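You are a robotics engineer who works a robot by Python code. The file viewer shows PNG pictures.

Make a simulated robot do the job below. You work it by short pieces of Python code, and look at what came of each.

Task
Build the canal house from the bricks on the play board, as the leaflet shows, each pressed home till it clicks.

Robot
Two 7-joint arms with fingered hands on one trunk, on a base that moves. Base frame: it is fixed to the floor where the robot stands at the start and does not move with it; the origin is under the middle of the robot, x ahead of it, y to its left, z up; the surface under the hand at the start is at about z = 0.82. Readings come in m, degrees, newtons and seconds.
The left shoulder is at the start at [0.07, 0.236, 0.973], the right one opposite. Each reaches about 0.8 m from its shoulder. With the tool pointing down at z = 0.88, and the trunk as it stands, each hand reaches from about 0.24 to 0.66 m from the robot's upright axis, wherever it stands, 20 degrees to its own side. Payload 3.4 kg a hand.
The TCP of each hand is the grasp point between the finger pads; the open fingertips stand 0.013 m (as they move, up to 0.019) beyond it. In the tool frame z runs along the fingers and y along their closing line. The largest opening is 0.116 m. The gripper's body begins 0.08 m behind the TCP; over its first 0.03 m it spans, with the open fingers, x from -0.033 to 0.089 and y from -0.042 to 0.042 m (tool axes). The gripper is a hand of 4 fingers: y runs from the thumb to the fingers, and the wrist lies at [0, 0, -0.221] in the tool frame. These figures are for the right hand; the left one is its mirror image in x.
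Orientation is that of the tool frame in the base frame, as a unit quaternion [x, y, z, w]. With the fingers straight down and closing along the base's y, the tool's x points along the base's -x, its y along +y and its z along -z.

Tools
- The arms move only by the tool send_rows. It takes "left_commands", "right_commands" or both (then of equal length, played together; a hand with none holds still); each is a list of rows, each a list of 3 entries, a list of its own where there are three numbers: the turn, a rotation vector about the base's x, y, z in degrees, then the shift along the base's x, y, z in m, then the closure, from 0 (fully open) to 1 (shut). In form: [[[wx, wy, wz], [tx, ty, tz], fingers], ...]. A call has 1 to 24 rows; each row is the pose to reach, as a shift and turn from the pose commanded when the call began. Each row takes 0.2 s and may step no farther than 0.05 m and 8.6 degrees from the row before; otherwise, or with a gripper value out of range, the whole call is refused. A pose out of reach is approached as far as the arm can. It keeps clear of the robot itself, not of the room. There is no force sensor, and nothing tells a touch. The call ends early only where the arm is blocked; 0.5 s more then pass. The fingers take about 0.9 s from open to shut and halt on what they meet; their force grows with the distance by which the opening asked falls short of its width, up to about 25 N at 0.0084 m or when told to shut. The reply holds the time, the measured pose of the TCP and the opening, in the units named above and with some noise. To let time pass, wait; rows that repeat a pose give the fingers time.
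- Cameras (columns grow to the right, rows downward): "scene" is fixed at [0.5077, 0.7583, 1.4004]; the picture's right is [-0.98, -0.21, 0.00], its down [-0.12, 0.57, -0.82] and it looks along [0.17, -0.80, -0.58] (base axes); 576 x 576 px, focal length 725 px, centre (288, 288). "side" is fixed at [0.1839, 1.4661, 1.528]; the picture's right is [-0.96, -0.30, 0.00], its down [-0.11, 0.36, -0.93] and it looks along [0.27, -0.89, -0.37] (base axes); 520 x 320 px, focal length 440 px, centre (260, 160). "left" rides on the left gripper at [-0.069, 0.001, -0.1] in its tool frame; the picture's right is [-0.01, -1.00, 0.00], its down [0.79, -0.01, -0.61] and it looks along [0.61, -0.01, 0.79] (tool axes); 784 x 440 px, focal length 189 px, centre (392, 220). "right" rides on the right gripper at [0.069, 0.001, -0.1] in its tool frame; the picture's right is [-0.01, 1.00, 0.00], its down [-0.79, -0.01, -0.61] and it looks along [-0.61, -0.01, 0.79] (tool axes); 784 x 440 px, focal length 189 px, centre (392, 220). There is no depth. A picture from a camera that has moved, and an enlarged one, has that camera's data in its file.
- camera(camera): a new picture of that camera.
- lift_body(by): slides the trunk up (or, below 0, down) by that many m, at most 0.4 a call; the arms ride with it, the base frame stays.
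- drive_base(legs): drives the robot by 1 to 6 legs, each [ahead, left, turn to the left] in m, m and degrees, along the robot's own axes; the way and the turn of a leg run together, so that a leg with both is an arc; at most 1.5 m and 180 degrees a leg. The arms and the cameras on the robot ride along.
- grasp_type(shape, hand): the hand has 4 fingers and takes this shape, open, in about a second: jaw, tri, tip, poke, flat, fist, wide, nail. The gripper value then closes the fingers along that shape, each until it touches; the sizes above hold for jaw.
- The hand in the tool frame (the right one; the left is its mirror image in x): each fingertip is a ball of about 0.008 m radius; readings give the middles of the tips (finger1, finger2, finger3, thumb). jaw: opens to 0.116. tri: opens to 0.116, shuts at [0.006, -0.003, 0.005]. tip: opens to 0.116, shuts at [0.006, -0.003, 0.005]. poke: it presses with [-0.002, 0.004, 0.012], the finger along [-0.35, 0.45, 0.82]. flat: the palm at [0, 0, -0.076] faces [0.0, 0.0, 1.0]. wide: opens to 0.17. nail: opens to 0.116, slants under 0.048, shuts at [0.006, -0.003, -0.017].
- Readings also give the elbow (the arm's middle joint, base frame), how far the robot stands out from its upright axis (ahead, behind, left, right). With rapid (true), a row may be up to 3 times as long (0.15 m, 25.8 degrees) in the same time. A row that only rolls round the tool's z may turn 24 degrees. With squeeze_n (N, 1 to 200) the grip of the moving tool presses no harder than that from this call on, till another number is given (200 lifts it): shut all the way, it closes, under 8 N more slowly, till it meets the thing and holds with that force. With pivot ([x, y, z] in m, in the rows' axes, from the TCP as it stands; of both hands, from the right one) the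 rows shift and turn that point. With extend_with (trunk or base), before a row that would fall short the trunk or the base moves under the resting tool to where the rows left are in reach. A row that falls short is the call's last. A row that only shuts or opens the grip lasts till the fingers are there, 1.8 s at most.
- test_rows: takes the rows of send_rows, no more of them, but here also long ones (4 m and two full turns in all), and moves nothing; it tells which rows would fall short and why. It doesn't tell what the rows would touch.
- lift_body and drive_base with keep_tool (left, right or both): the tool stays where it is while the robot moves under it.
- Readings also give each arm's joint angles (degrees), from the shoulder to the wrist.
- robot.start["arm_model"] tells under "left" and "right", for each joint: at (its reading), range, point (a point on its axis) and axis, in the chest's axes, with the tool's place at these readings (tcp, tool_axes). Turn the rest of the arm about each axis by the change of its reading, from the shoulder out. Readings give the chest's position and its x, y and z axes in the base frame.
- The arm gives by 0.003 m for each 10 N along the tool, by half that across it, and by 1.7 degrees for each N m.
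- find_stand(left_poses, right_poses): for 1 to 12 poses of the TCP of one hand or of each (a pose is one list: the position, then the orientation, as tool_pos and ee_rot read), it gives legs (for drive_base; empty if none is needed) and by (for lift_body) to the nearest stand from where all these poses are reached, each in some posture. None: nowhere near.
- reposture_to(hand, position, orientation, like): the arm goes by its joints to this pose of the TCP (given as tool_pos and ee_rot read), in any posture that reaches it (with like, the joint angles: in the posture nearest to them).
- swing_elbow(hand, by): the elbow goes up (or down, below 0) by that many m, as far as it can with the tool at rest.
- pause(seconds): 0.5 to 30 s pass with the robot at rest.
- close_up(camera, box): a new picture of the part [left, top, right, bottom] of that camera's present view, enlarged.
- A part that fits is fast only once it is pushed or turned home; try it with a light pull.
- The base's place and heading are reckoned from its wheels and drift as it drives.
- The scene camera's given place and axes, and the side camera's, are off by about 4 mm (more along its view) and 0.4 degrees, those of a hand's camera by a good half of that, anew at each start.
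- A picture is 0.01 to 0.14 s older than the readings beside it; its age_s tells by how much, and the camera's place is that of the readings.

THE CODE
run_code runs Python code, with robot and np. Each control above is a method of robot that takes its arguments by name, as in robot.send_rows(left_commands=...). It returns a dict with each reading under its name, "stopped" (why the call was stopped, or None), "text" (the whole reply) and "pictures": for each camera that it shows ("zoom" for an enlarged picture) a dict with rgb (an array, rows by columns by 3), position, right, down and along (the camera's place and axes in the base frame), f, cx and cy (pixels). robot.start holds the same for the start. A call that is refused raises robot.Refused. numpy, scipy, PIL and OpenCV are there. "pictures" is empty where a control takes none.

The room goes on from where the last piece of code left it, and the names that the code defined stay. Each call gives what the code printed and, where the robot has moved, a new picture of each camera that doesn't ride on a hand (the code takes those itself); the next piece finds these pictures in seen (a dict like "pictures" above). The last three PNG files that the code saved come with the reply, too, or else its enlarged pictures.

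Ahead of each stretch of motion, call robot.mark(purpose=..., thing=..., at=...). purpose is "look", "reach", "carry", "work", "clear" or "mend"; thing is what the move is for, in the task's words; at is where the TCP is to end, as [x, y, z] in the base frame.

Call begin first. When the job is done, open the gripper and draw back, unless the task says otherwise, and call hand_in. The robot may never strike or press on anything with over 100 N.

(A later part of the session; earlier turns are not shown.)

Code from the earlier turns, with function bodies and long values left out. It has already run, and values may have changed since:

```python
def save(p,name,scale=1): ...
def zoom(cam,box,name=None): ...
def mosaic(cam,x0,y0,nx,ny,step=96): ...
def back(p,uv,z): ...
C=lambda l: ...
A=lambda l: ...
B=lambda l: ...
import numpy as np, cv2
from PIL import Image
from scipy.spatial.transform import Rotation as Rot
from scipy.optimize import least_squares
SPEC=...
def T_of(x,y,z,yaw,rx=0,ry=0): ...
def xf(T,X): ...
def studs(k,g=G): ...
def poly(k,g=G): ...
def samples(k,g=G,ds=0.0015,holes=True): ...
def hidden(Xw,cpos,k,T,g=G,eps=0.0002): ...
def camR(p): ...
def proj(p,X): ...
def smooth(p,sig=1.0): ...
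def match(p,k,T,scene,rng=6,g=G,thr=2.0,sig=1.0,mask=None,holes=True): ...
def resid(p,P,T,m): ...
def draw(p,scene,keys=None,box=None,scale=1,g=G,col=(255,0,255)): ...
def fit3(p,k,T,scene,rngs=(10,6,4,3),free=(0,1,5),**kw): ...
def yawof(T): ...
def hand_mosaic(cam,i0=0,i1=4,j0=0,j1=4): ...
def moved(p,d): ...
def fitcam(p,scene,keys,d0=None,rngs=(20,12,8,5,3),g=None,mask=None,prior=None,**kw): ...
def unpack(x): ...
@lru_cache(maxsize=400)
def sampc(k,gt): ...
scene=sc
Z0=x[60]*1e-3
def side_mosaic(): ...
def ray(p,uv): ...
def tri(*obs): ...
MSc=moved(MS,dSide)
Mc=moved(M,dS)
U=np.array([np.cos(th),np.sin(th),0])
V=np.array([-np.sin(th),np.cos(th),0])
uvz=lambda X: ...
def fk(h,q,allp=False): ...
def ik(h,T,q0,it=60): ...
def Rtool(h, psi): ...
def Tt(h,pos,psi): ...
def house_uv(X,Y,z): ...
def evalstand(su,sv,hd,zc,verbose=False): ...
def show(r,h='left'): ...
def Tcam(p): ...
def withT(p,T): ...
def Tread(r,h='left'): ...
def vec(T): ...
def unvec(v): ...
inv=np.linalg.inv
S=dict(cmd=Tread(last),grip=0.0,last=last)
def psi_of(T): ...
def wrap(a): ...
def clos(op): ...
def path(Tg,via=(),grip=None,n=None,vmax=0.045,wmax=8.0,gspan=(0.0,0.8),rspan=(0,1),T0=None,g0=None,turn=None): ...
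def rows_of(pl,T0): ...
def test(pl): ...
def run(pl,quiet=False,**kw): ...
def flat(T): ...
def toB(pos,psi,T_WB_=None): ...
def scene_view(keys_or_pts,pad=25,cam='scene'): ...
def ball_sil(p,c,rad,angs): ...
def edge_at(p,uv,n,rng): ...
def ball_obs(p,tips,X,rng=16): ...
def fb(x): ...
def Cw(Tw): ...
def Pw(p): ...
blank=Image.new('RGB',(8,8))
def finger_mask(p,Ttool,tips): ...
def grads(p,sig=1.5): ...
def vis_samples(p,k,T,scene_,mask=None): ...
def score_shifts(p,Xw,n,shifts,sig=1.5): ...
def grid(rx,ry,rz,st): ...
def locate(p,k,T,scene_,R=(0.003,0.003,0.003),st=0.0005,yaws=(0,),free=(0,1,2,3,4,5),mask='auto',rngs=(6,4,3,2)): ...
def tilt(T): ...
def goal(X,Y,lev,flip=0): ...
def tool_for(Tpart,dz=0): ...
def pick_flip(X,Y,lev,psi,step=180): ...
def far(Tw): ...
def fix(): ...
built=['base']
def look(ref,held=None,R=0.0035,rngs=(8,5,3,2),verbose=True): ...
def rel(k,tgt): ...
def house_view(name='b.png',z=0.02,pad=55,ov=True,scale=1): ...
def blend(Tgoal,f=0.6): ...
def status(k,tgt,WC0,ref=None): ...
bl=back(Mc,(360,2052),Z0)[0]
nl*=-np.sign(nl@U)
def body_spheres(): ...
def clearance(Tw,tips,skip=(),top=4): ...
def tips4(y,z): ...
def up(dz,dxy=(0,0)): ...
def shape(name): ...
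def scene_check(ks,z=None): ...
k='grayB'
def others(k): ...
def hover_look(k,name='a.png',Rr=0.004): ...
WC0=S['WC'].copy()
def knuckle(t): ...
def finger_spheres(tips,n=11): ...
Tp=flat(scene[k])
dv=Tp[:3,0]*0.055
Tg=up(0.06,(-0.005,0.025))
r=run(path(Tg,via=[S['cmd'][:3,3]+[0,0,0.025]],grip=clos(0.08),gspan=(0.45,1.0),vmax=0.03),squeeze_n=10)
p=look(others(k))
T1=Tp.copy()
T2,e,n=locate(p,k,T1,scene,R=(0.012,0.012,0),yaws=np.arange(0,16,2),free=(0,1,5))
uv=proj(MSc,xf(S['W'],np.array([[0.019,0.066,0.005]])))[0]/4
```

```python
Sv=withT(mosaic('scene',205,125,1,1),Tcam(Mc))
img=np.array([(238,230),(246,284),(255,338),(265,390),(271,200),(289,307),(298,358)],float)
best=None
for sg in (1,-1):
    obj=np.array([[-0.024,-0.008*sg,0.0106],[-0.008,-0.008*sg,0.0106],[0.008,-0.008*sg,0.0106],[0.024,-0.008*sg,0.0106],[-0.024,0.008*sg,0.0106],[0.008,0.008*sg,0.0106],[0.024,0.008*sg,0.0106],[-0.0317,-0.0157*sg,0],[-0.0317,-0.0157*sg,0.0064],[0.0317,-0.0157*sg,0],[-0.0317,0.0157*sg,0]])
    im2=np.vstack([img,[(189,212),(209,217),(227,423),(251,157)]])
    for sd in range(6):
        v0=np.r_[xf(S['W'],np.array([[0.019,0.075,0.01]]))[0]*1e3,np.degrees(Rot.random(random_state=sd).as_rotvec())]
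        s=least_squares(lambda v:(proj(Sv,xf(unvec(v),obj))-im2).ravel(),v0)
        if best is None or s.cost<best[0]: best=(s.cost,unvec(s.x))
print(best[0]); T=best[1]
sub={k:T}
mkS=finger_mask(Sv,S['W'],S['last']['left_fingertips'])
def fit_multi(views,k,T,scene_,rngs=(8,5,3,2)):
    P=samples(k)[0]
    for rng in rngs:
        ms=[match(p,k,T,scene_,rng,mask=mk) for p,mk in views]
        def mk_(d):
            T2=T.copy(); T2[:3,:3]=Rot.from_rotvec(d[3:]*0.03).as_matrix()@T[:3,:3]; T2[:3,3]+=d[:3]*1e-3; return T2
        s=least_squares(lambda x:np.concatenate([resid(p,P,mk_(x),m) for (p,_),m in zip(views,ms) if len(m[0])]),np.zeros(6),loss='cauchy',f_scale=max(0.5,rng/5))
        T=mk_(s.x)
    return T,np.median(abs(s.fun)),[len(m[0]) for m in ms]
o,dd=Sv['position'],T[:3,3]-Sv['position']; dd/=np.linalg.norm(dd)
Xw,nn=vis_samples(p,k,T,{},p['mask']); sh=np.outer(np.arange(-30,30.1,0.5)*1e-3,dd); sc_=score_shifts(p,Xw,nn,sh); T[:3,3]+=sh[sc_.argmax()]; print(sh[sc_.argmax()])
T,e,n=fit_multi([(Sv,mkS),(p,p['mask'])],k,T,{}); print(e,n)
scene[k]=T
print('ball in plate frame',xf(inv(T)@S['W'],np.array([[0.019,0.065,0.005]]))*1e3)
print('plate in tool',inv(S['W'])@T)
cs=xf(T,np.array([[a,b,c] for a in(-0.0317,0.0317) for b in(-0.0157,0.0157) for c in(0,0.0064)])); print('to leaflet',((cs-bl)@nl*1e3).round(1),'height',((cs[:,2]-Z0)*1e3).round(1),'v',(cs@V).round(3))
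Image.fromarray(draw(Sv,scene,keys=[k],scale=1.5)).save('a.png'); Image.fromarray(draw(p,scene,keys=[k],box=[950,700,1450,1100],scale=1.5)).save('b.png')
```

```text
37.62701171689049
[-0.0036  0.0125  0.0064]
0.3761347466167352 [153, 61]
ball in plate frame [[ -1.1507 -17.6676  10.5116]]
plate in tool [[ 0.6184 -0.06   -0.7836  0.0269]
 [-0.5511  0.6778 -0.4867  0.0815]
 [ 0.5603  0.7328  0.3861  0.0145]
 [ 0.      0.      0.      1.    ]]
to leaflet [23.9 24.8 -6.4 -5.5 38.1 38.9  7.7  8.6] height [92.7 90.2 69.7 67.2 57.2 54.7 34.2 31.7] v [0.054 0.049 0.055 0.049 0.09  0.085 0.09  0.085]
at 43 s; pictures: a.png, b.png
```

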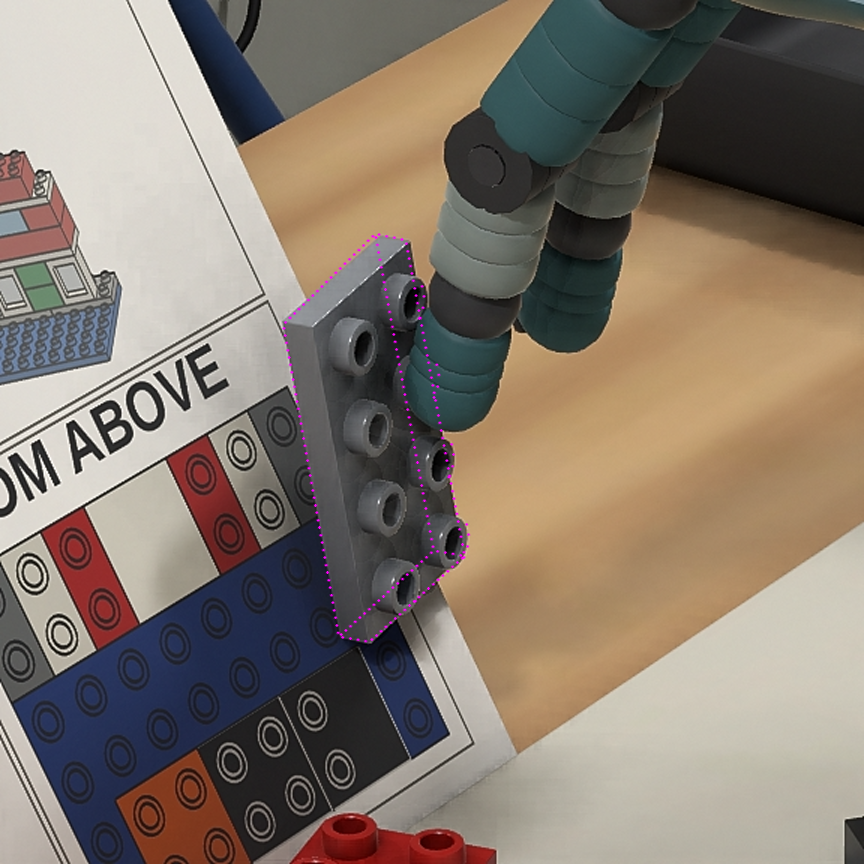

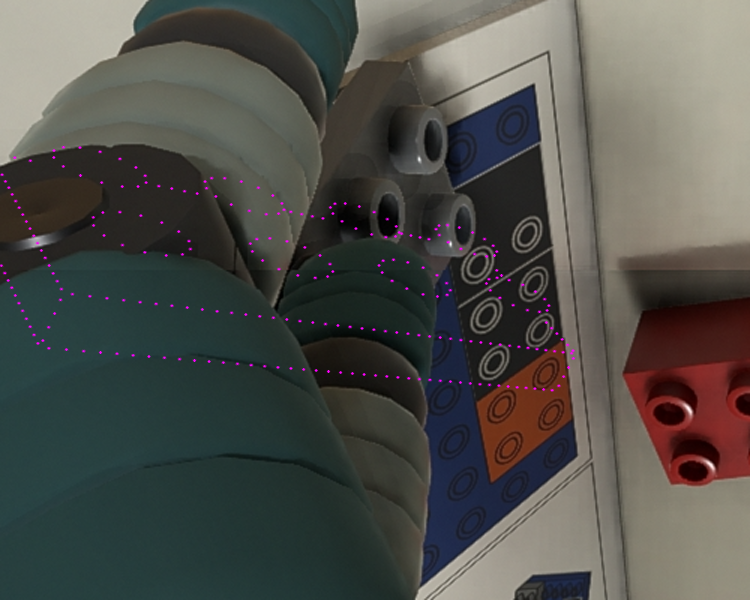

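```python
import itertools
hp=np.array([(435,135),(386,211),(461,226)])/1.5+[950,700]
res=[]
for sg in (1,-1):
    obj=np.array([[-0.024,-0.008*sg,0.0106],[-0.008,-0.008*sg,0.0106],[0.008,-0.008*sg,0.0106],[0.024,-0.008*sg,0.0106],[-0.024,0.008*sg,0.0106],[0.008,0.008*sg,0.0106],[0.024,0.008*sg,0.0106],[-0.0317,-0.0157*sg,0],[-0.0317,-0.0157*sg,0.0064],[0.0317,-0.0157*sg,0],[-0.0317,0.0157*sg,0]])
    allst=np.c_[studs(k),np.full(8,0.0106)]
    for sd in range(8):
        v0=np.r_[xf(S['W'],np.array([[0.019,0.075,0.01]]))[0]*1e3,np.degrees(Rot.random(random_state=sd).as_rotvec())]
        s=least_squares(lambda v:(proj(Sv,xf(unvec(v),obj))-im2).ravel(),v0); T=unvec(s.x)
        if T[:3,2]@(Sv['position']-T[:3,3])<0 or s.cost>400: continue
        for pm in itertools.permutations(range(4,8),3):
            s2=least_squares(lambda v:np.r_[(proj(Sv,xf(unvec(v),obj))-im2).ravel(),(proj(p,xf(unvec(v),allst[list(pm)]))-hp).ravel()],s.x,max_nfev=20)
            res.append((s2.cost,sg,pm,s2.x))
        break
res.sort(key=lambda a:a[0]); print([(round(a[0]),a[1],a[2]) for a in res[:3]])
T=unvec(res[0][3]); T,e,n=fit_multi([(Sv,mkS),(p,p['mask'])],k,T,{}); print(e,n)
scene[k]=T
print('ball in plate frame',xf(inv(T)@S['W'],np.array([[0.019,0.065,0.005]]))*1e3)
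print('plate in tool',inv(S['W'])@T)
cs=xf(T,np.array([[a,b,c] for a in(-0.0317,0.0317) for b in(-0.0157,0.0157) for c in(0,0.0064)])); print('to leaflet',((cs-bl)@nl*1e3).round(1),'height',((cs[:,2]-Z0)*1e3).round(1),'v',(cs@V).round(3))
Image.fromarray(draw(Sv,scene,keys=[k],scale=1.5)).save('a.png'); Image.fromarray(draw(p,scene,keys=[k],box=[950,700,1450,1100],scale=1.5)).save('b.png')
```

```text
[(108, 1, (7, 5, 6)), (1300, 1, (7, 4, 6)), (1589, 1, (7, 5, 4))]
0.2634986312550395 [334, 88]
ball in plate frame [[-8.3694  8.4288 17.1293]]
plate in tool [[-0.1154 -0.9931  0.0219  0.026 ]
 [-0.0741 -0.0134 -0.9972  0.0816]
 [ 0.9905 -0.1167 -0.0721  0.0155]
 [ 0.      0.      0.      1.    ]]
to leaflet [30.4 36.  29.9 35.5  0.4  6.  -0.1  5.5] height [92.1 92.5 95.7 96.1 29.2 29.7 32.8 33.3] v [0.091 0.09  0.06  0.059 0.083 0.083 0.052 0.052]
at 43 s; pictures: a.png, b.png
```

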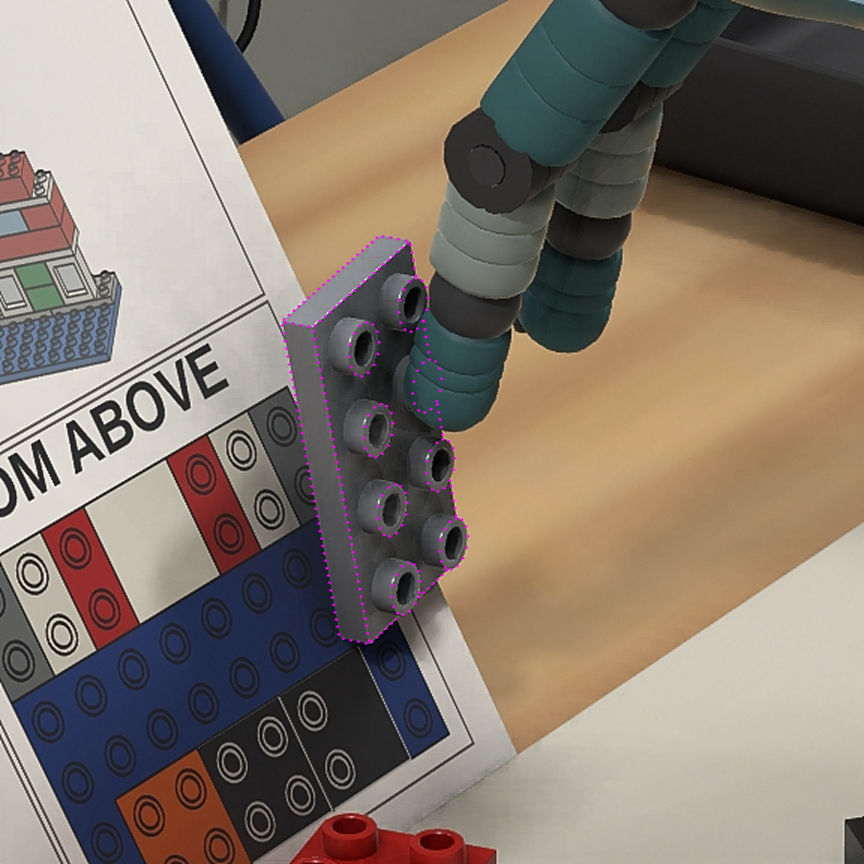

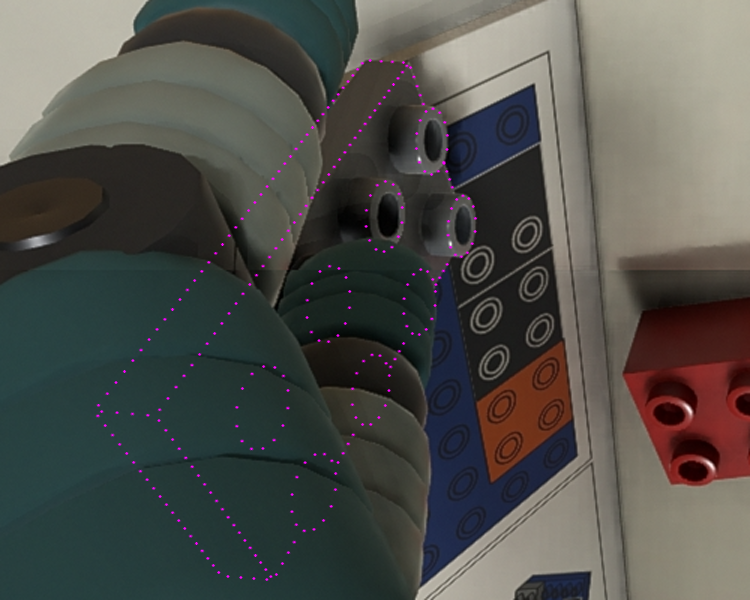

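```python
S['hold']=inv(S['W'])@scene[k]; fix()
def W_uv(u,v,z): return u*U+v*V+np.array([0,0,z])
Tw=Tt('left',W_uv(0.495,0.305,Z0+0.066),psi_of(S['W'])); Tg=far(Tw)
robot.mark(purpose='mend',thing='second grey 2x4 plate, caught on a nail',at=[float(v) for v in Tg[:3,3]])
c=S['cmd'][:3,3]
pl=path(Tg,via=[c+[-0.025,0.03,0.03],(c+Tg[:3,3])/2+[0,0,0.04],Tg[:3,3]+[0.008,-0.02,0.022]],grip=clos(0.07),vmax=0.035,gspan=(0.1,0.9)); print(len(pl),test(pl))
r=run(pl); print(r['left_fingertips'])
p=look(others(k)+['base'])
Image.fromarray(draw(p,scene,keys=[],box=[800,400,2000,1200],scale=0.8)).save('a.png')
Sv=scene_view(xf(S['W'],np.array([[0.02,0.05,0.015]])),pad=40); Image.fromarray(Sv['rgb']).save('b.png')
uv=proj(MSc,xf(S['W'],np.array([[0.019,0.05,0.015]])))[0]/4
zoom('side',[uv[0]-43,uv[1]-26,uv[0]+43,uv[1]+27],'c.png');
```

```text
15 every row is in reach
left fingertips at the last pose, as now bent (base frame): [[0.626, 0.06, 0.888], [0.638, 0.096, 0.888], [0.51, 0.134, 0.889], [0.5, 0.097, 0.888]]
t 47.4 n 15 pos [0.5683, 0.0943, 0.8931] meas-cmd [-2.5 -1.3  1.8 -0.  -0.   0.1] open 0.07 q [  89.   98. -109.  140.   75.  -78.   61.] chestz 1.1955
[[-0.0192, 0.0422, 0.0026], [0.0194, 0.0419, 0.0026], [0.0193, -0.0431, 0.0024], [-0.019, -0.0424, 0.0024]]
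look: shift mm [ 2.07  1.06 -0.55] deg [-0.07  0.15  0.12] err 0.36 2009 W [0.5718 0.0932 0.8939] -106.88 W-read [ 1.7  1.  -0.7]
at 47 s; pictures: scene, side, a.png, b.png, c.png
```

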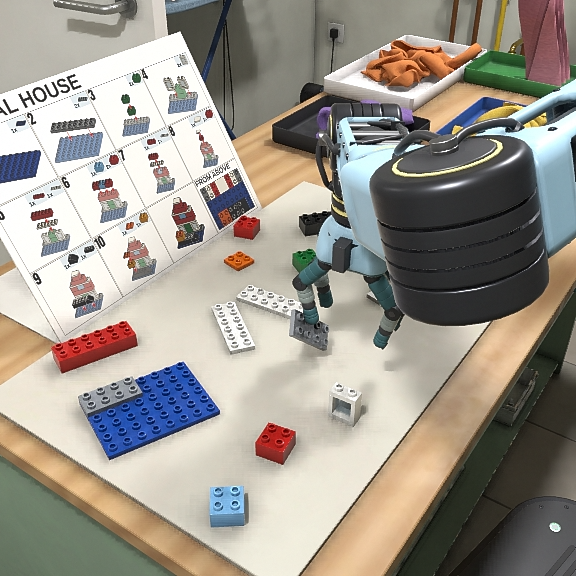

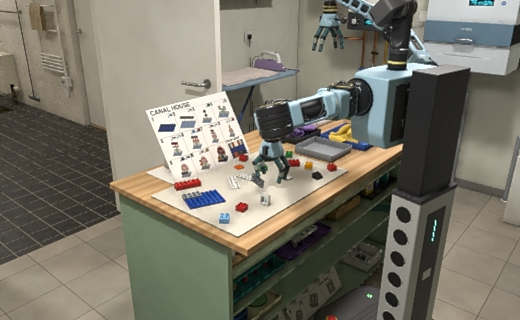

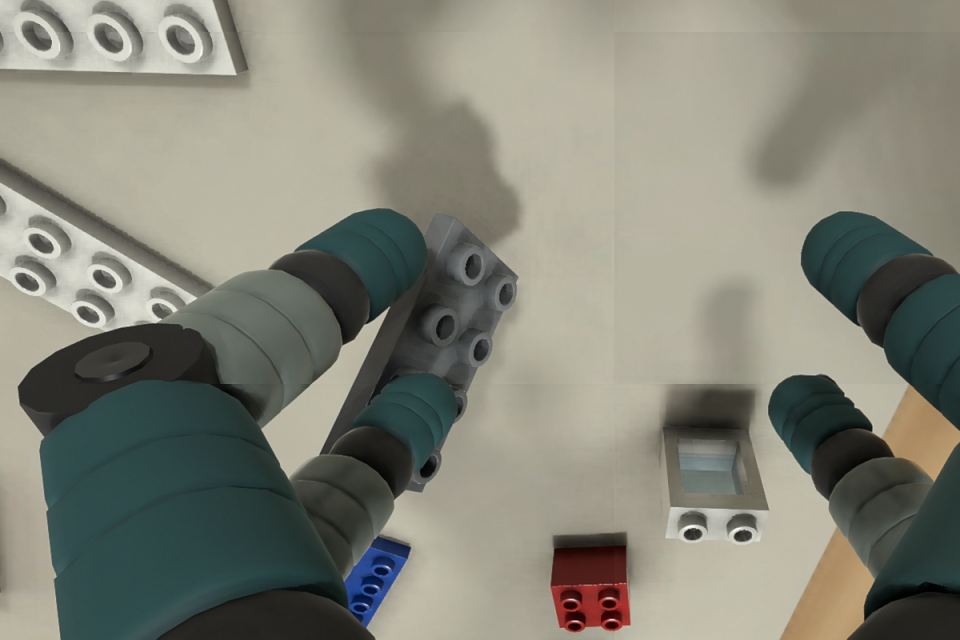

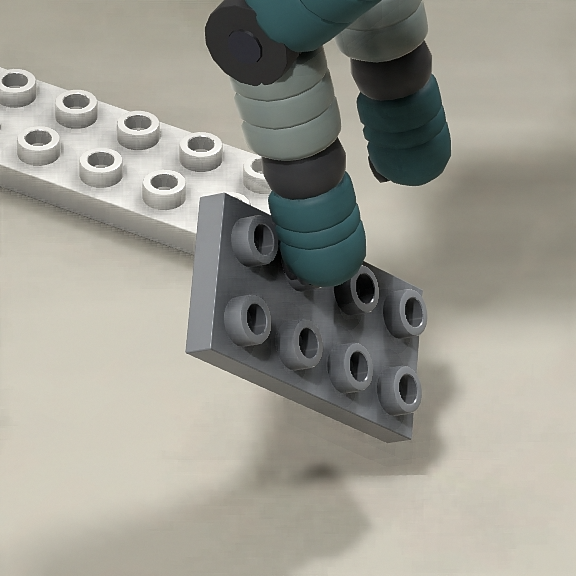

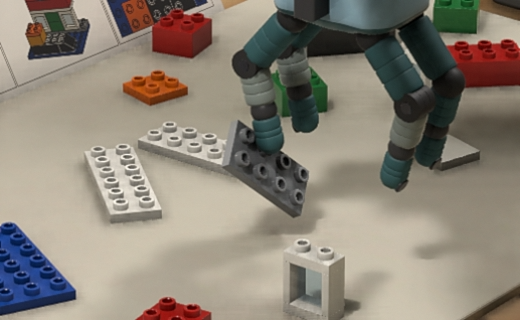

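```python
def pnp(obs,v0s):
    best=None
    for v0 in v0s:
        s=least_squares(lambda v:np.concatenate([(proj(q,xf(unvec(v),np.array(X)))-np.array(u)).ravel() for q,X,u in obs]),v0)
        if best is None or s.cost<best[0]: best=(s.cost,unvec(s.x))
    return best
st=lambda x_,y_:[x_*1e-3,y_*1e-3,0.0106]
obs=[(Sv,[st(-24,8),st(8,8),st(24,8),st(-24,-8),st(-8,-8),st(8,-8),st(24,-8)],[(260,240),(365,291),(412,314),(254,320),(306,344),(357,367),(406,389)]),
     (p,[st(24,8),st(24,-8),st(8,8),st(8,-8)],np.array([(471,265),(506,292),(442,326),(482,349)])/0.8+[800,400])]
c0,T=pnp(obs,[np.r_[xf(S['W'],np.array([[0.019,0.05,0.01]]))[0]*1e3,np.degrees(Rot.random(random_state=sd).as_rotvec())] for sd in range(6)]); print(c0)
mkS=finger_mask(Sv,S['W'],S['last']['left_fingertips'])
T,e,n=fit_multi([(Sv,mkS),(p,p['mask'])],k,T,{}); print(e,n); scene[k]=T
tip2=np.array([[0.019,0.0425,0.0026]])
print('ball in plate frame',xf(inv(T)@S['W'],tip2)*1e3)
print('plate in tool',inv(S['W'])@T)
print('stud axis in tool',(xf(inv(S['W'])@T,np.array([[-0.008,0.008,z_] for z_ in (0.0064,0.0085,0.0106)]))-tip2)*1e3)
cs=xf(T,np.array([[a,b,c] for a in(-0.0317,0.0317) for b in(-0.0157,0.0157) for c in(0,0.0064)])); print('height',((cs[:,2]-Z0)*1e3).round(1))
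Image.fromarray(Sv['rgb'][150:400,180:430]).resize((1000,1000),Image.LANCZOS).save('a.png')
```

```text
12.845026993829352
0.2964252865377263 [348, 207]
ball in plate frame [[-12.0157   9.9785  15.5637]]
plate in tool [[-0.6451 -0.764  -0.0102  0.019 ]
 [-0.3698  0.3239 -0.8708  0.0484]
 [ 0.6686 -0.558  -0.4915  0.0239]
 [ 0.      0.      0.      1.    ]]
stud axis in tool [[-0.985   5.8536  8.2933]
 [-1.0065  4.0249  7.2611]
 [-1.028   2.1963  6.2288]]
height [54.6 57.8 72.1 75.3 12.2 15.3 29.7 32.8]
at 47 s; pictures: a.png
```

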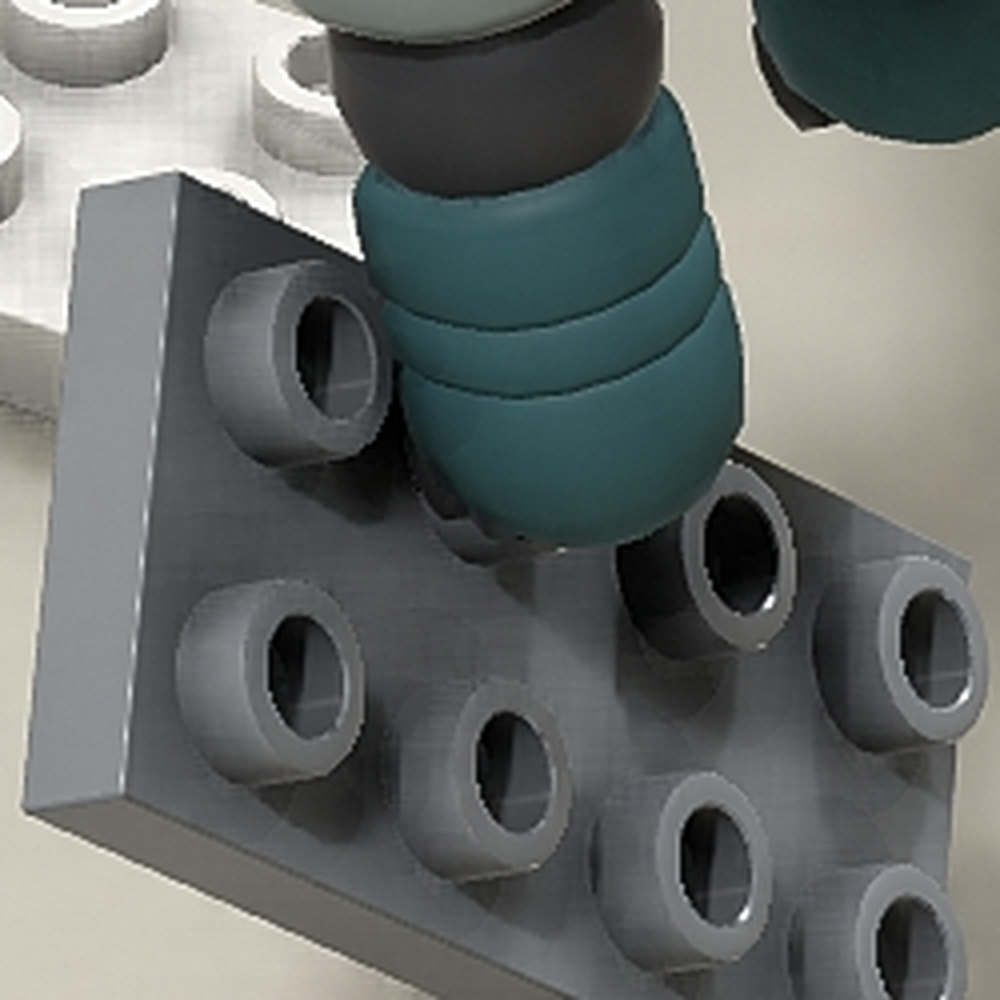

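```python
fix(); WC0=S['WC'].copy()
outw=S['W'][:3,1].copy(); outw[2]=0
h0=S['W'][2,3]-Z0; print(h0)
pl=[]
for h_,op in [(0.060,0.064),(0.050,0.057),(0.038,0.050),(0.026,0.044),(0.016,0.042),(0.008,0.042),(0.002,0.042),(-0.001,0.042)]:
    pl.append((up(h_-h0),clos(op)))
robot.mark(purpose='mend',thing='lay the second grey 2x4 plate flat and free the nail',at=[float(v) for v in pl[-1][0][:3,3]])
r=run(pl); print(r['left_fingertips'])
p=look(others(k)+['base'])
Image.fromarray(draw(p,scene,keys=[],box=[1000,500,2100,1250],scale=0.9)).save('a.png')
Sv=scene_view(xf(S['W'],np.array([[0.01,0.02,-0.01]])),pad=40); Image.fromarray(Sv['rgb']).save('b.png')
```

```text
0.06595242928585832
t 49.5 n 8 pos [0.5693, 0.0968, 0.8263] meas-cmd [-1.5  1.2  1.9 -0.  -0.   0.1] open 0.0449 q [  81.   92. -115.  134.   65.  -66.   65.] chestz 1.1955
[[-0.019, 0.0254, -0.0148], [0.0191, 0.0248, -0.0151], [0.019, -0.0248, -0.0132], [-0.0187, -0.0254, -0.0139]]
look: shift mm [ 1.33  1.52 -0.13] deg [0.01 0.05 0.01] err 0.34 974 W [0.5731 0.0948 0.8268] -106.87 W-read [ 2.  0. -1.]
at 49 s; pictures: scene, side, a.png, b.png
```

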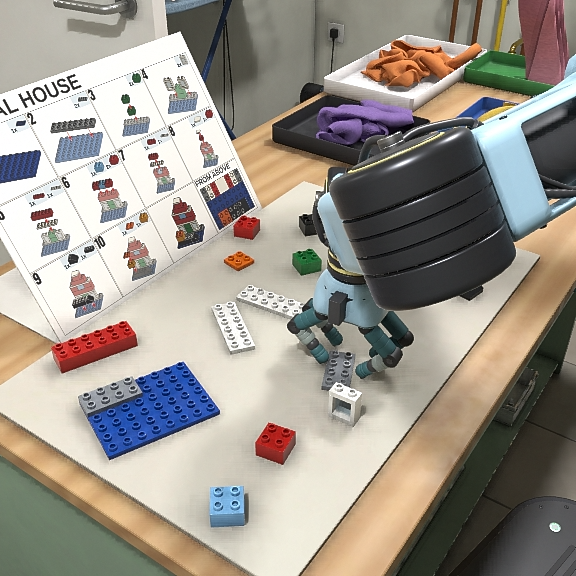

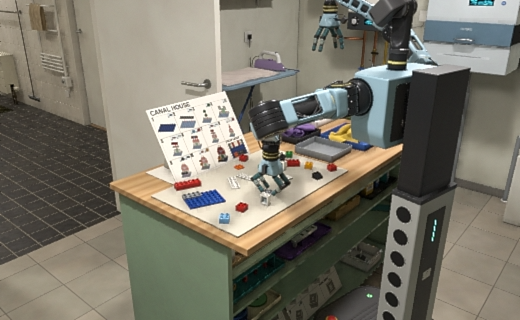

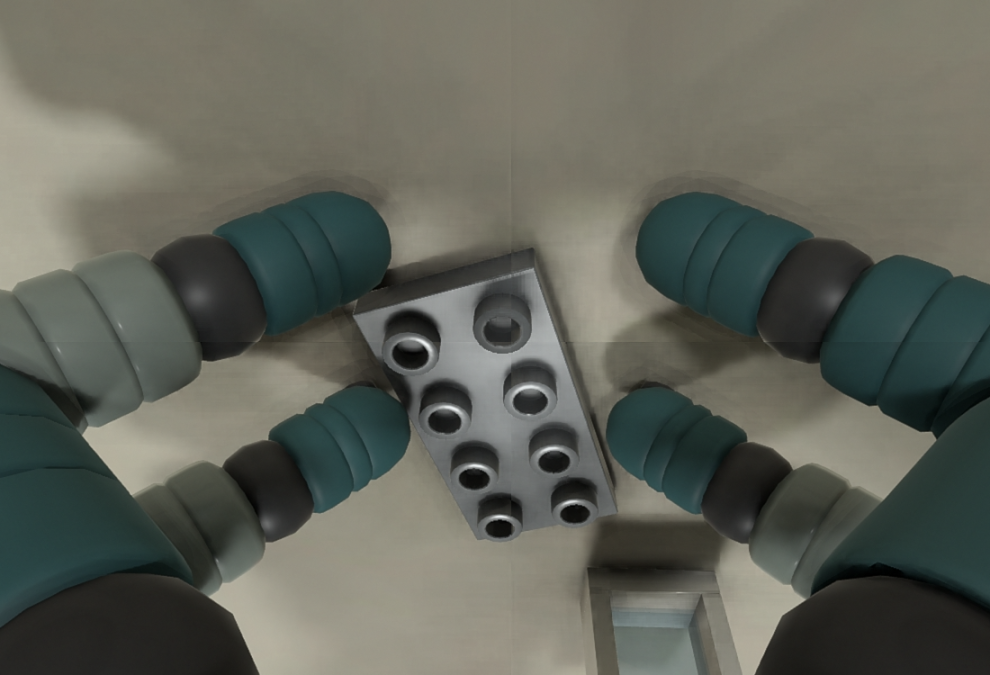

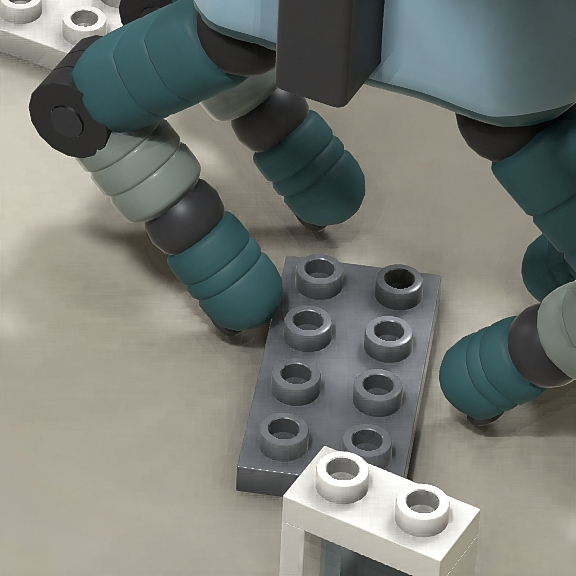

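```python
X=back(p,np.array([[353,314],[535,267],[617,514],[478,539]])/0.9+[1000,500],Z0+0.0064)
e1=X[0]+X[1]-X[2]-X[3]
T1=T_of(X[:,0].mean(),X[:,1].mean(),Z0,np.arctan2(e1[1],e1[0]))
T2,e,n=locate(p,k,T1,scene,R=(0.002,0.002,0),yaws=(-2,0,2),free=(0,1,5)); scene[k]=T2; print(uvz(T2[:3,3]),yawof(T2),e,n,((inv(S['W'])@T2)[:3,3]*1e3).round(1))
Tw=Tt('left',T2[:3,3]+[0,0,-0.005],yawof(T2))
print(clearance(Tw,tips4(0.0255,-0.0153),skip=[k]))
Tg=Cw(Tt('left',T2[:3,3]+[0,0,-0.0065],yawof(T2)))
pl=path(Tg,via=[(S['cmd'][:3,3]+Tg[:3,3])/2+[0,0,0.012],Tg[:3,3]+[0,0,0.009]],n=6,rspan=(0.1,0.8))
for T,g in pl: print(clearance(S['WC']@T,tips4(0.0255,-0.0153),top=2))
print(test(pl))
Image.fromarray(draw(p,scene,box=[1000,500,2100,1250],scale=0.9)).save('a.png')
```

```text
[0.4934 0.3285 0.828 ] -88.98301877802498 0.3955082704016305 381 [23.3  1.4 -1.1]
[(35.4, 'winA'), (51.9, 'whiteA'), (65.1, 'whiteB'), (84.4, 'redA')]
[(4.2, 'grayB'), (47.4, 'winA')]
[(9.3, 'grayB'), (44.9, 'winA')]
[(9.0, 'grayB'), (39.7, 'winA')]
[(7.6, 'grayB'), (35.0, 'winA')]
[(3.2, 'grayB'), (35.4, 'winA')]
[(2.1, 'grayB'), (35.4, 'winA')]
every row is in reach
left fingertips at the last pose, as now bent (base frame): [[0.602, 0.101, 0.835], [0.601, 0.139, 0.835], [0.551, 0.137, 0.834], [0.551, 0.099, 0.834]]
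at 49 s; pictures: scene, side, a.png
```

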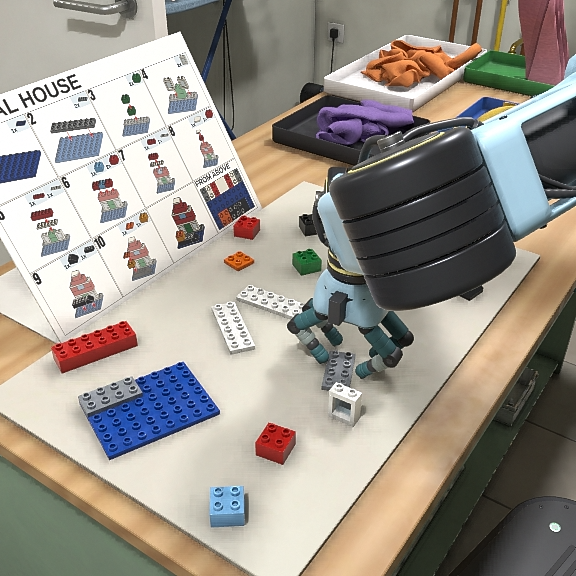

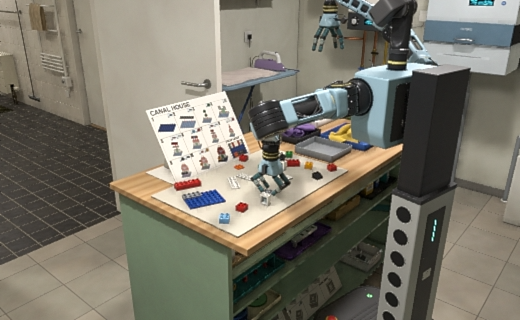

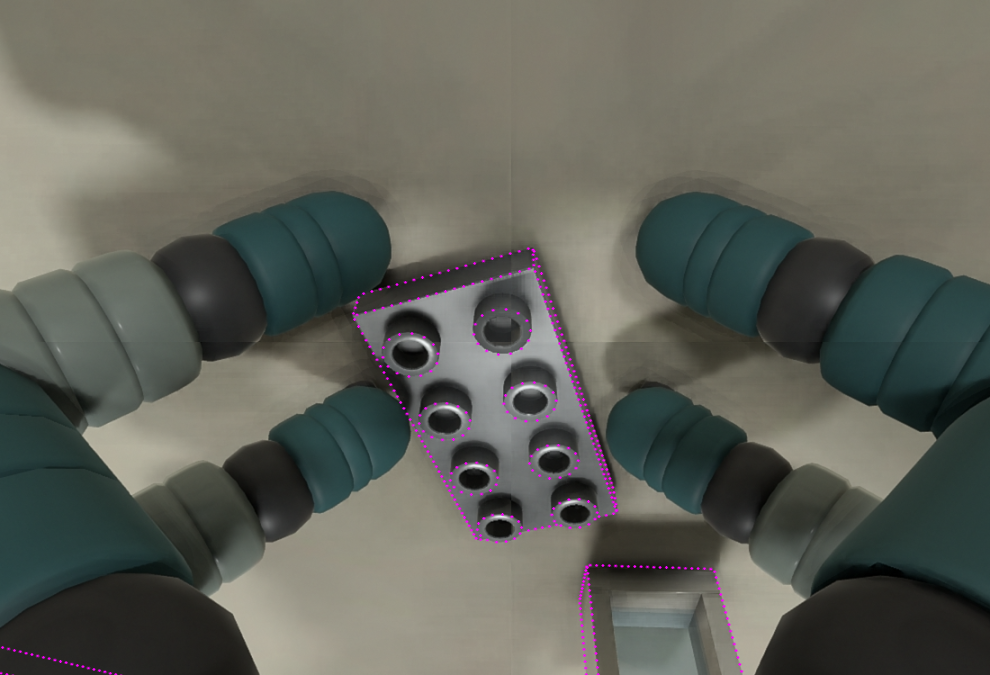

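```python
robot.mark(purpose='reach',thing='second grey 2x4 plate',at=[float(v) for v in Tg[:3,3]])
fix(); WC0=S['WC'].copy()
r=run(pl); print(r['left_fingertips'])
p=look(others(k)+['base',k]); print(((inv(S['W'])@scene[k])[:3,3]*1e3).round(1))
S['hold']=inv(S['W'])@scene[k]; S['hold'][1:3,3]=[0,-0.0035]; S['WC']=WC0
Tg=S['cmd'].copy()
r=run([(Tg,1.0)],squeeze_n=5); print(r['left_fingertips'])
robot.mark(purpose='carry',thing='second grey 2x4 plate',at=[float(v) for v in Tg[:3,3]+[0,0,0.024]])
r=run([(up(dz),1.0) for dz in (0.006,0.014,0.022)]); print(r['left_fingertips'])
p=look(others(k)+['base'],held=k); print(scene[k][:3,3],tilt(scene[k])); fix()
Image.fromarray(draw(p,scene,box=[1100,500,2100,1200],scale=0.7)).save('a.png')
```

```text
t 51.3 n 6 pos [0.5772, 0.1198, 0.8214] meas-cmd [-1.5  2.2  2.4 -0.1  0.1 -0. ] open 0.0419 q [  80.   96. -114.  132.   66.  -64.   77.] chestz 1.1964
[[-0.0186, 0.0267, -0.0154], [0.0188, 0.0278, -0.0145], [0.0184, -0.0271, -0.0149], [-0.0196, -0.0271, -0.0147]]
look: shift mm [-0.94 -0.02  1.4 ] deg [ 0.    0.1  -0.07] err 0.42 1252 W [0.5801 0.1167 0.8229] -89.05 W-read [ 1.  -1.  -0.1]
[ 0.   1.  -5.1]
t 52.1 n 1 pos [0.578, 0.1182, 0.8219] meas-cmd [-0.7  0.6  2.9 -0.1 -0.  -0. ] open 0.0248 q [  80.   96. -114.  132.   66.  -64.   77.] chestz 1.1965
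[[-0.0189, 0.0211, -0.0168], [0.019, 0.0206, -0.0164], [0.019, -0.0207, -0.0172], [-0.0188, -0.02, -0.0169]]
t 53.2 n 3 pos [0.5776, 0.1181, 0.8431] meas-cmd [-1.1  0.5  2.1 -0.1 -0.2 -0.1] open 0.0157 q [  81.   98. -112.  135.   68.  -68.   76.] chestz 1.1964
[[-0.0183, 0.0155, -0.0171], [0.0196, 0.0172, -0.018], [0.0193, -0.0162, -0.0168], [-0.0191, -0.0153, -0.0177]]
look: shift mm [-0.52 -0.24 -0.17] deg [-0.09 -0.17 -0.11] err 0.31 1358 W [0.5811 0.1163 0.8432] -89.09 W-read [ 1.5  0.3 -1.4]
held: moved in hand [-0.41 -0.74 -0.15] hold [-0.41 -0.74 -3.65] err 0.34 235
[0.5803 0.1158 0.8468] [ 0.3817 -0.8894]
at 53 s; pictures: scene, side, a.png
```

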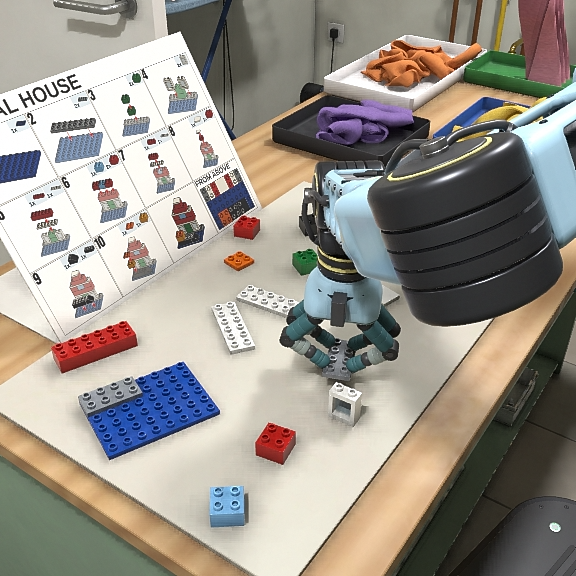

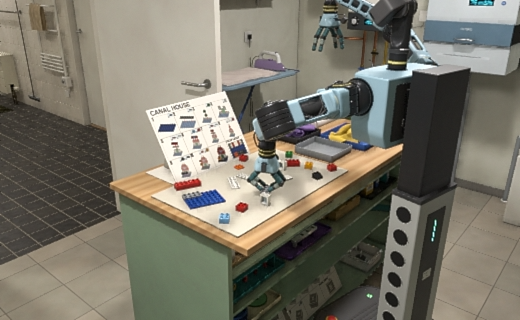

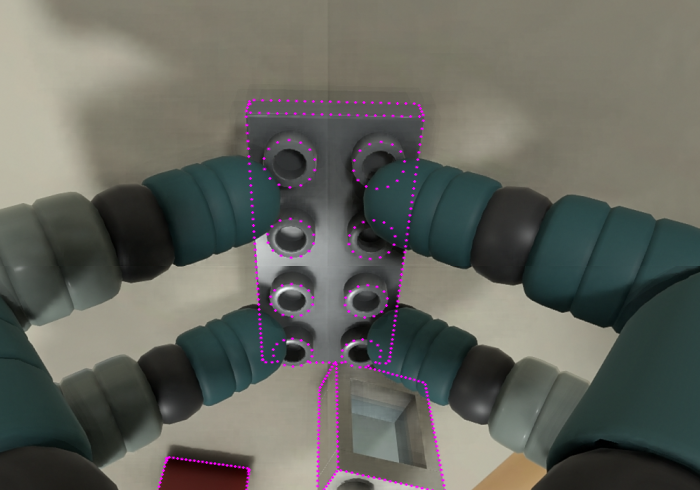

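```python
def held_clear(Tw,k,skip=()):
    Tp=Tw@S['hold']; nx,ny,h=SPEC[k]
    P=np.array([[a,b,0] for a in np.linspace(-nx*0.008+0.0003,nx*0.008-0.0003,nx*2+1) for b in np.linspace(-ny*0.008+0.0003,ny*0.008-0.0003,ny*2+1)]); X=xf(Tp,P); res=[]
    for q,T in scene.items():
        if q==k or q in skip: continue
        nx,ny,h=SPEC[q]; hh=h*0.0064+(0.0042 if q!='tile' else 0); Y=xf(inv(T),X)-[0,0,hh/2]
        res.append((round(float(np.linalg.norm(np.maximum(abs(Y)-[nx*0.008,ny*0.008,hh/2],0),axis=1).min()*1e3),1),q))
    return min(res)
def dense(pl,m=3):
    Ts=[S['cmd']]+[T for T,g in pl]; out=[]
    for a,b in zip(Ts[:-1],Ts[1:]):
        for s in np.arange(1,m+1)/m:
            T=np.eye(4); T[:3,3]=a[:3,3]*(1-s)+b[:3,3]*s; T[:3,:3]=Rot.from_rotvec(s*Rot.from_matrix(b[:3,:3]@a[:3,:3].T).as_rotvec()).as_matrix()@a[:3,:3]; out.append(T)
    return out
def check_carry(pl,k):
    tips=S['last']['left_fingertips']; Ts=[S['WC']@T for T in dense(pl)]
    print('rows',len(pl),'| hand',min(clearance(T,tips,skip=[k],top=1)[0] for T in Ts),'| part',[held_clear(T,k)[0] for T in Ts[2::3]],'|',test(pl).split('\n')[0])
def carry_plan(k,tgt,hov,rise=0.03,mid=0.03,rspan=(0.1,0.9),turn=None,ends=(0.02,0.012),zmid=None):
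    Tg=far(tool_for(goal(*tgt),hov)); c=S['cmd'][:3,3]; e=Tg[:3,3]; d=(e-c)*[1,1,0]; d/=np.linalg.norm(d)
    a=c+d*ends[0]+[0,0,rise]; b=e-d*ends[1]+[0,0,0.018]; m=(a+b)/2; m[2]=max(a[2],b[2])+0.008 if zmid is None else zmid
    return path(Tg,via=[a,m,b],rspan=rspan,turn=turn)
PSI=yawof(scene['base'])
tgt=(2,2,1,pick_flip(2,2,1,PSI))
pl=carry_plan(k,tgt,0.012,rise=0.022); check_carry(pl,k)
```

```text
rows 9 | hand (15.3, 'grayA') | part [24.9, 21.5, 46.3, 44.6, 39.8, 35.6, 29.8, 10.1, 2.1] | every row is in reach
at 53 s; pictures: scene, side
```

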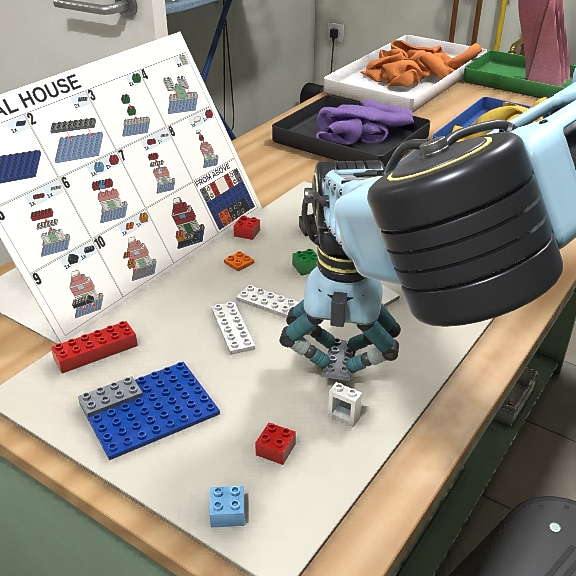

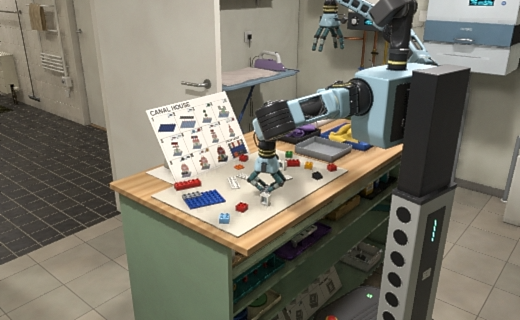

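```python
robot.mark(purpose='carry',thing='second grey 2x4 plate',at=[float(v) for v in pl[-1][0][:3,3]-[0,0,0.012]])
r=run(pl)
p=look(built,held=k); print('rel',rel(k,tgt))
Tg=Cw(tool_for(goal(*tgt),0.0072))
r=run(path(Tg,n=2))
p=look(built,held=k); print('rel',rel(k,tgt))
Image.fromarray(draw(p,scene,box=[1000,200,2200,1200],scale=0.7)).save('a.png')
```

```text
t 55.6 n 9 pos [0.7715, 0.1799, 0.8427] meas-cmd [-2.4  1.7  2.2  0.1  0.  -0.1] open 0.0159 q [  80.   82. -102.   87.   90.  -69.   -7.] chestz 1.1964
look: shift mm [ 2.02 -0.34 -1.56] deg [ 0.08  0.29 -0.02] err 0.33 756 W [0.7755 0.1759 0.8424] -135.48 W-read [ 1.5 -0.2 -1.7]
held: moved in hand [-0.09  0.09 -0.13] hold [-0.5  -0.66 -3.78] err 0.3 239
rel [ 0.52 -1.29 11.8   0.05 -0.23 -0.15]
t 56.3 n 2 pos [0.7741, 0.1793, 0.836] meas-cmd [-1.1  1.7  0.1 -0.1  0.1 -0.2] open 0.0159 q [  80.   82. -103.   86.   90.  -68.   -7.] chestz 1.1964
look: shift mm [0.89 0.04 0.08] deg [-0.19  0.03 -0.16] err 0.33 766 W [0.7778 0.1749 0.8377] -135.5 W-read [ 1.2 -0.6  0.3]
held: moved in hand [ 0.04 -0.    0.03] hold [-0.46 -0.66 -3.75] err 0.28 240
rel [-0.45  0.97  7.07  0.1  -0.07 -0.17]
at 56 s; pictures: scene, side, a.png
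```

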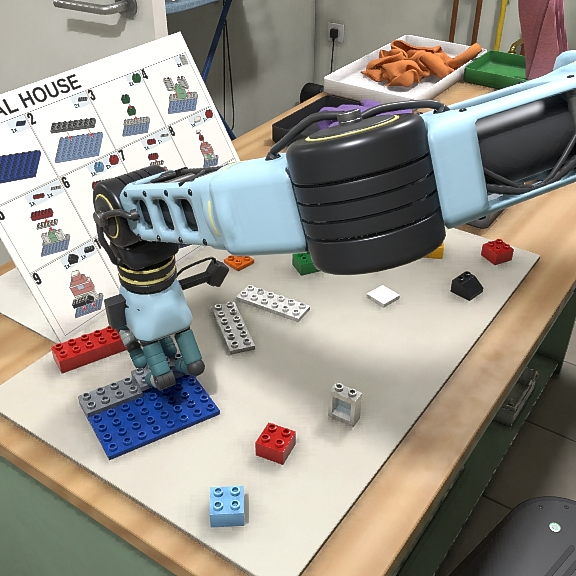

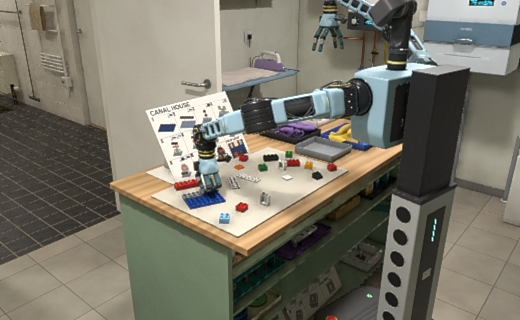

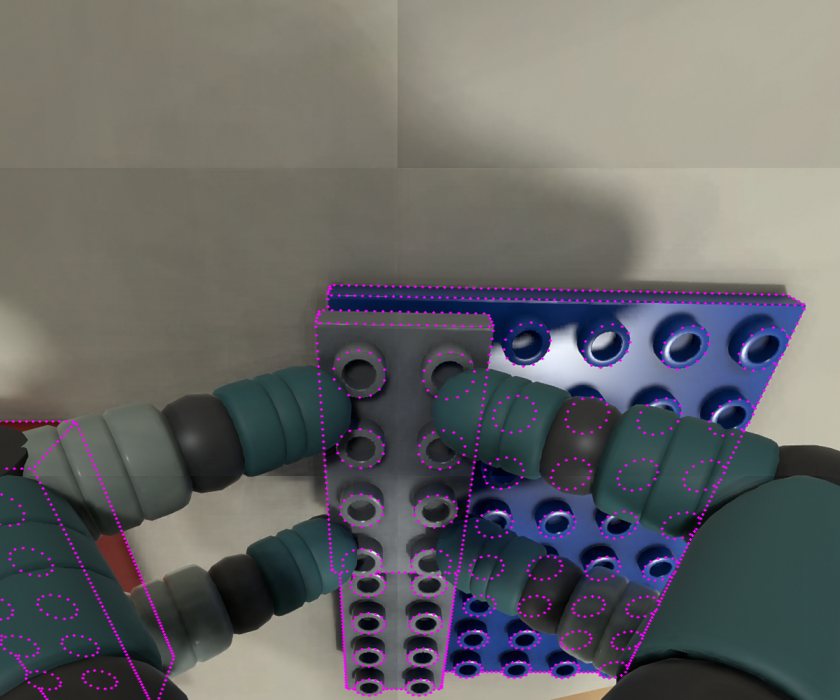

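```python
def shifted(tgt,dx=0,dy=0): 
    T=goal(*tgt); T[:3,3]+=scene['base'][:3,:3]@np.array([dx,dy,0]); return T
Tg=blend(Cw(tool_for(shifted(tgt,0.0002),0.0048)),0.9)
T1=Tg.copy(); T1[2,3]=S['cmd'][2,3]-0.0003
r=run([(T1,1.0),(Tg,1.0)])
p=look(built,held=k); print('rel',rel(k,tgt)); blank.save('a.png')
```

```text
t 57.0 n 2 pos [0.7721, 0.1791, 0.8363] meas-cmd [-2.1  1.2  2.7  0.2  0.2  0.2] open 0.0159 q [  80.   81. -103.   86.   90.  -68.   -6.] chestz 1.1964
look: shift mm [ 2.34 -0.83 -2.35] deg [0.36 0.11 0.31] err 0.35 781 W [0.7764 0.1753 0.8356] -135.03 W-read [ 1.9  0.1 -2.1]
held: moved in hand [-0.01 -0.01 -0.02] hold [-0.47 -0.67 -3.77] err 0.3 238
rel [ 0.2  -0.26  4.99 -0.38  0.12  0.3 ]
at 57 s; pictures: scene, side, a.png
```

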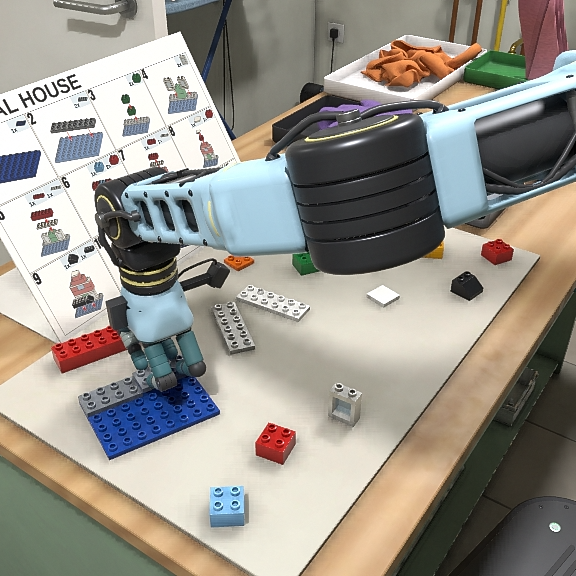

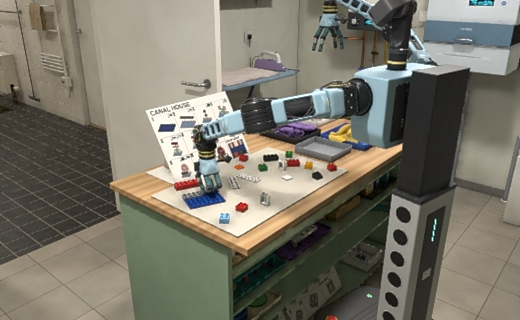

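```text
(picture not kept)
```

```python
def press(k,tgt,depth,f=0.5,step=0.003):
    WC0=S['WC'].copy(); S['WCfree']=WC0
    Tg=blend(Cw(tool_for(goal(*tgt),-depth)),f)
    robot.mark(purpose='work',thing='press the '+NAME[k]+' home',at=[float(v) for v in Tg[:3,3]+[0,0,depth]])
    z0=S['cmd'][2,3]; n=int(np.ceil((z0-Tg[2,3])/step)); pl=[]
    for i in range(1,n+1):
        T=Tg.copy(); T[2,3]=z0+(Tg[2,3]-z0)*i/n; pl.append((T,S['grip']))
    r=run(pl)
    return status(k,tgt,WC0)
NAME={'grayA':'grey 2x4 plate','grayB':'second grey 2x4 plate','greenA':'green 2x2 brick','greenB':'second green 2x2 brick','winA':'window','winB':'second window','whiteA':'white 2x6 plate','whiteB':'second white 2x6 plate','red6':'red 2x6 brick','lblue':'light blue 2x2 brick','redA':'red 2x2 brick','redB':'red 2x2 brick','redC':'red 2x2 brick','red4':'red 2x4 brick','tile':'white tile','black4':'black 2x4 brick','slope':'black slope','yellow':'yellow 2x2 brick','orange':'orange 2x2 plate'}
p=press(k,tgt,0.011)
Image.fromarray(draw(p,scene,box=[1100,400,2100,1200],scale=0.7)).save('a.png')
```

```text
t 58.6 n 6 pos [0.7714, 0.1774, 0.8283] meas-cmd [-3.  -0.4 10.6 -0.1 -0.3  0.3] open 0.0112 q [  84.   80. -110.   85.   92.  -65.   -6.] chestz 1.1967
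rel [ 0.08 -0.    0.24 -0.11  0.43 -0.13] give [-0.6 -0.7  8.7] hold [ 0.5 -0.5 -6.3] tips [[-0.0193, 0.0109, -0.0205], [0.0191, 0.0103, -0.0213], [0.019, -0.0103, -0.0211], [-0.019, -0.0101, -0.021]]
at 59 s; pictures: scene, side, a.png
```

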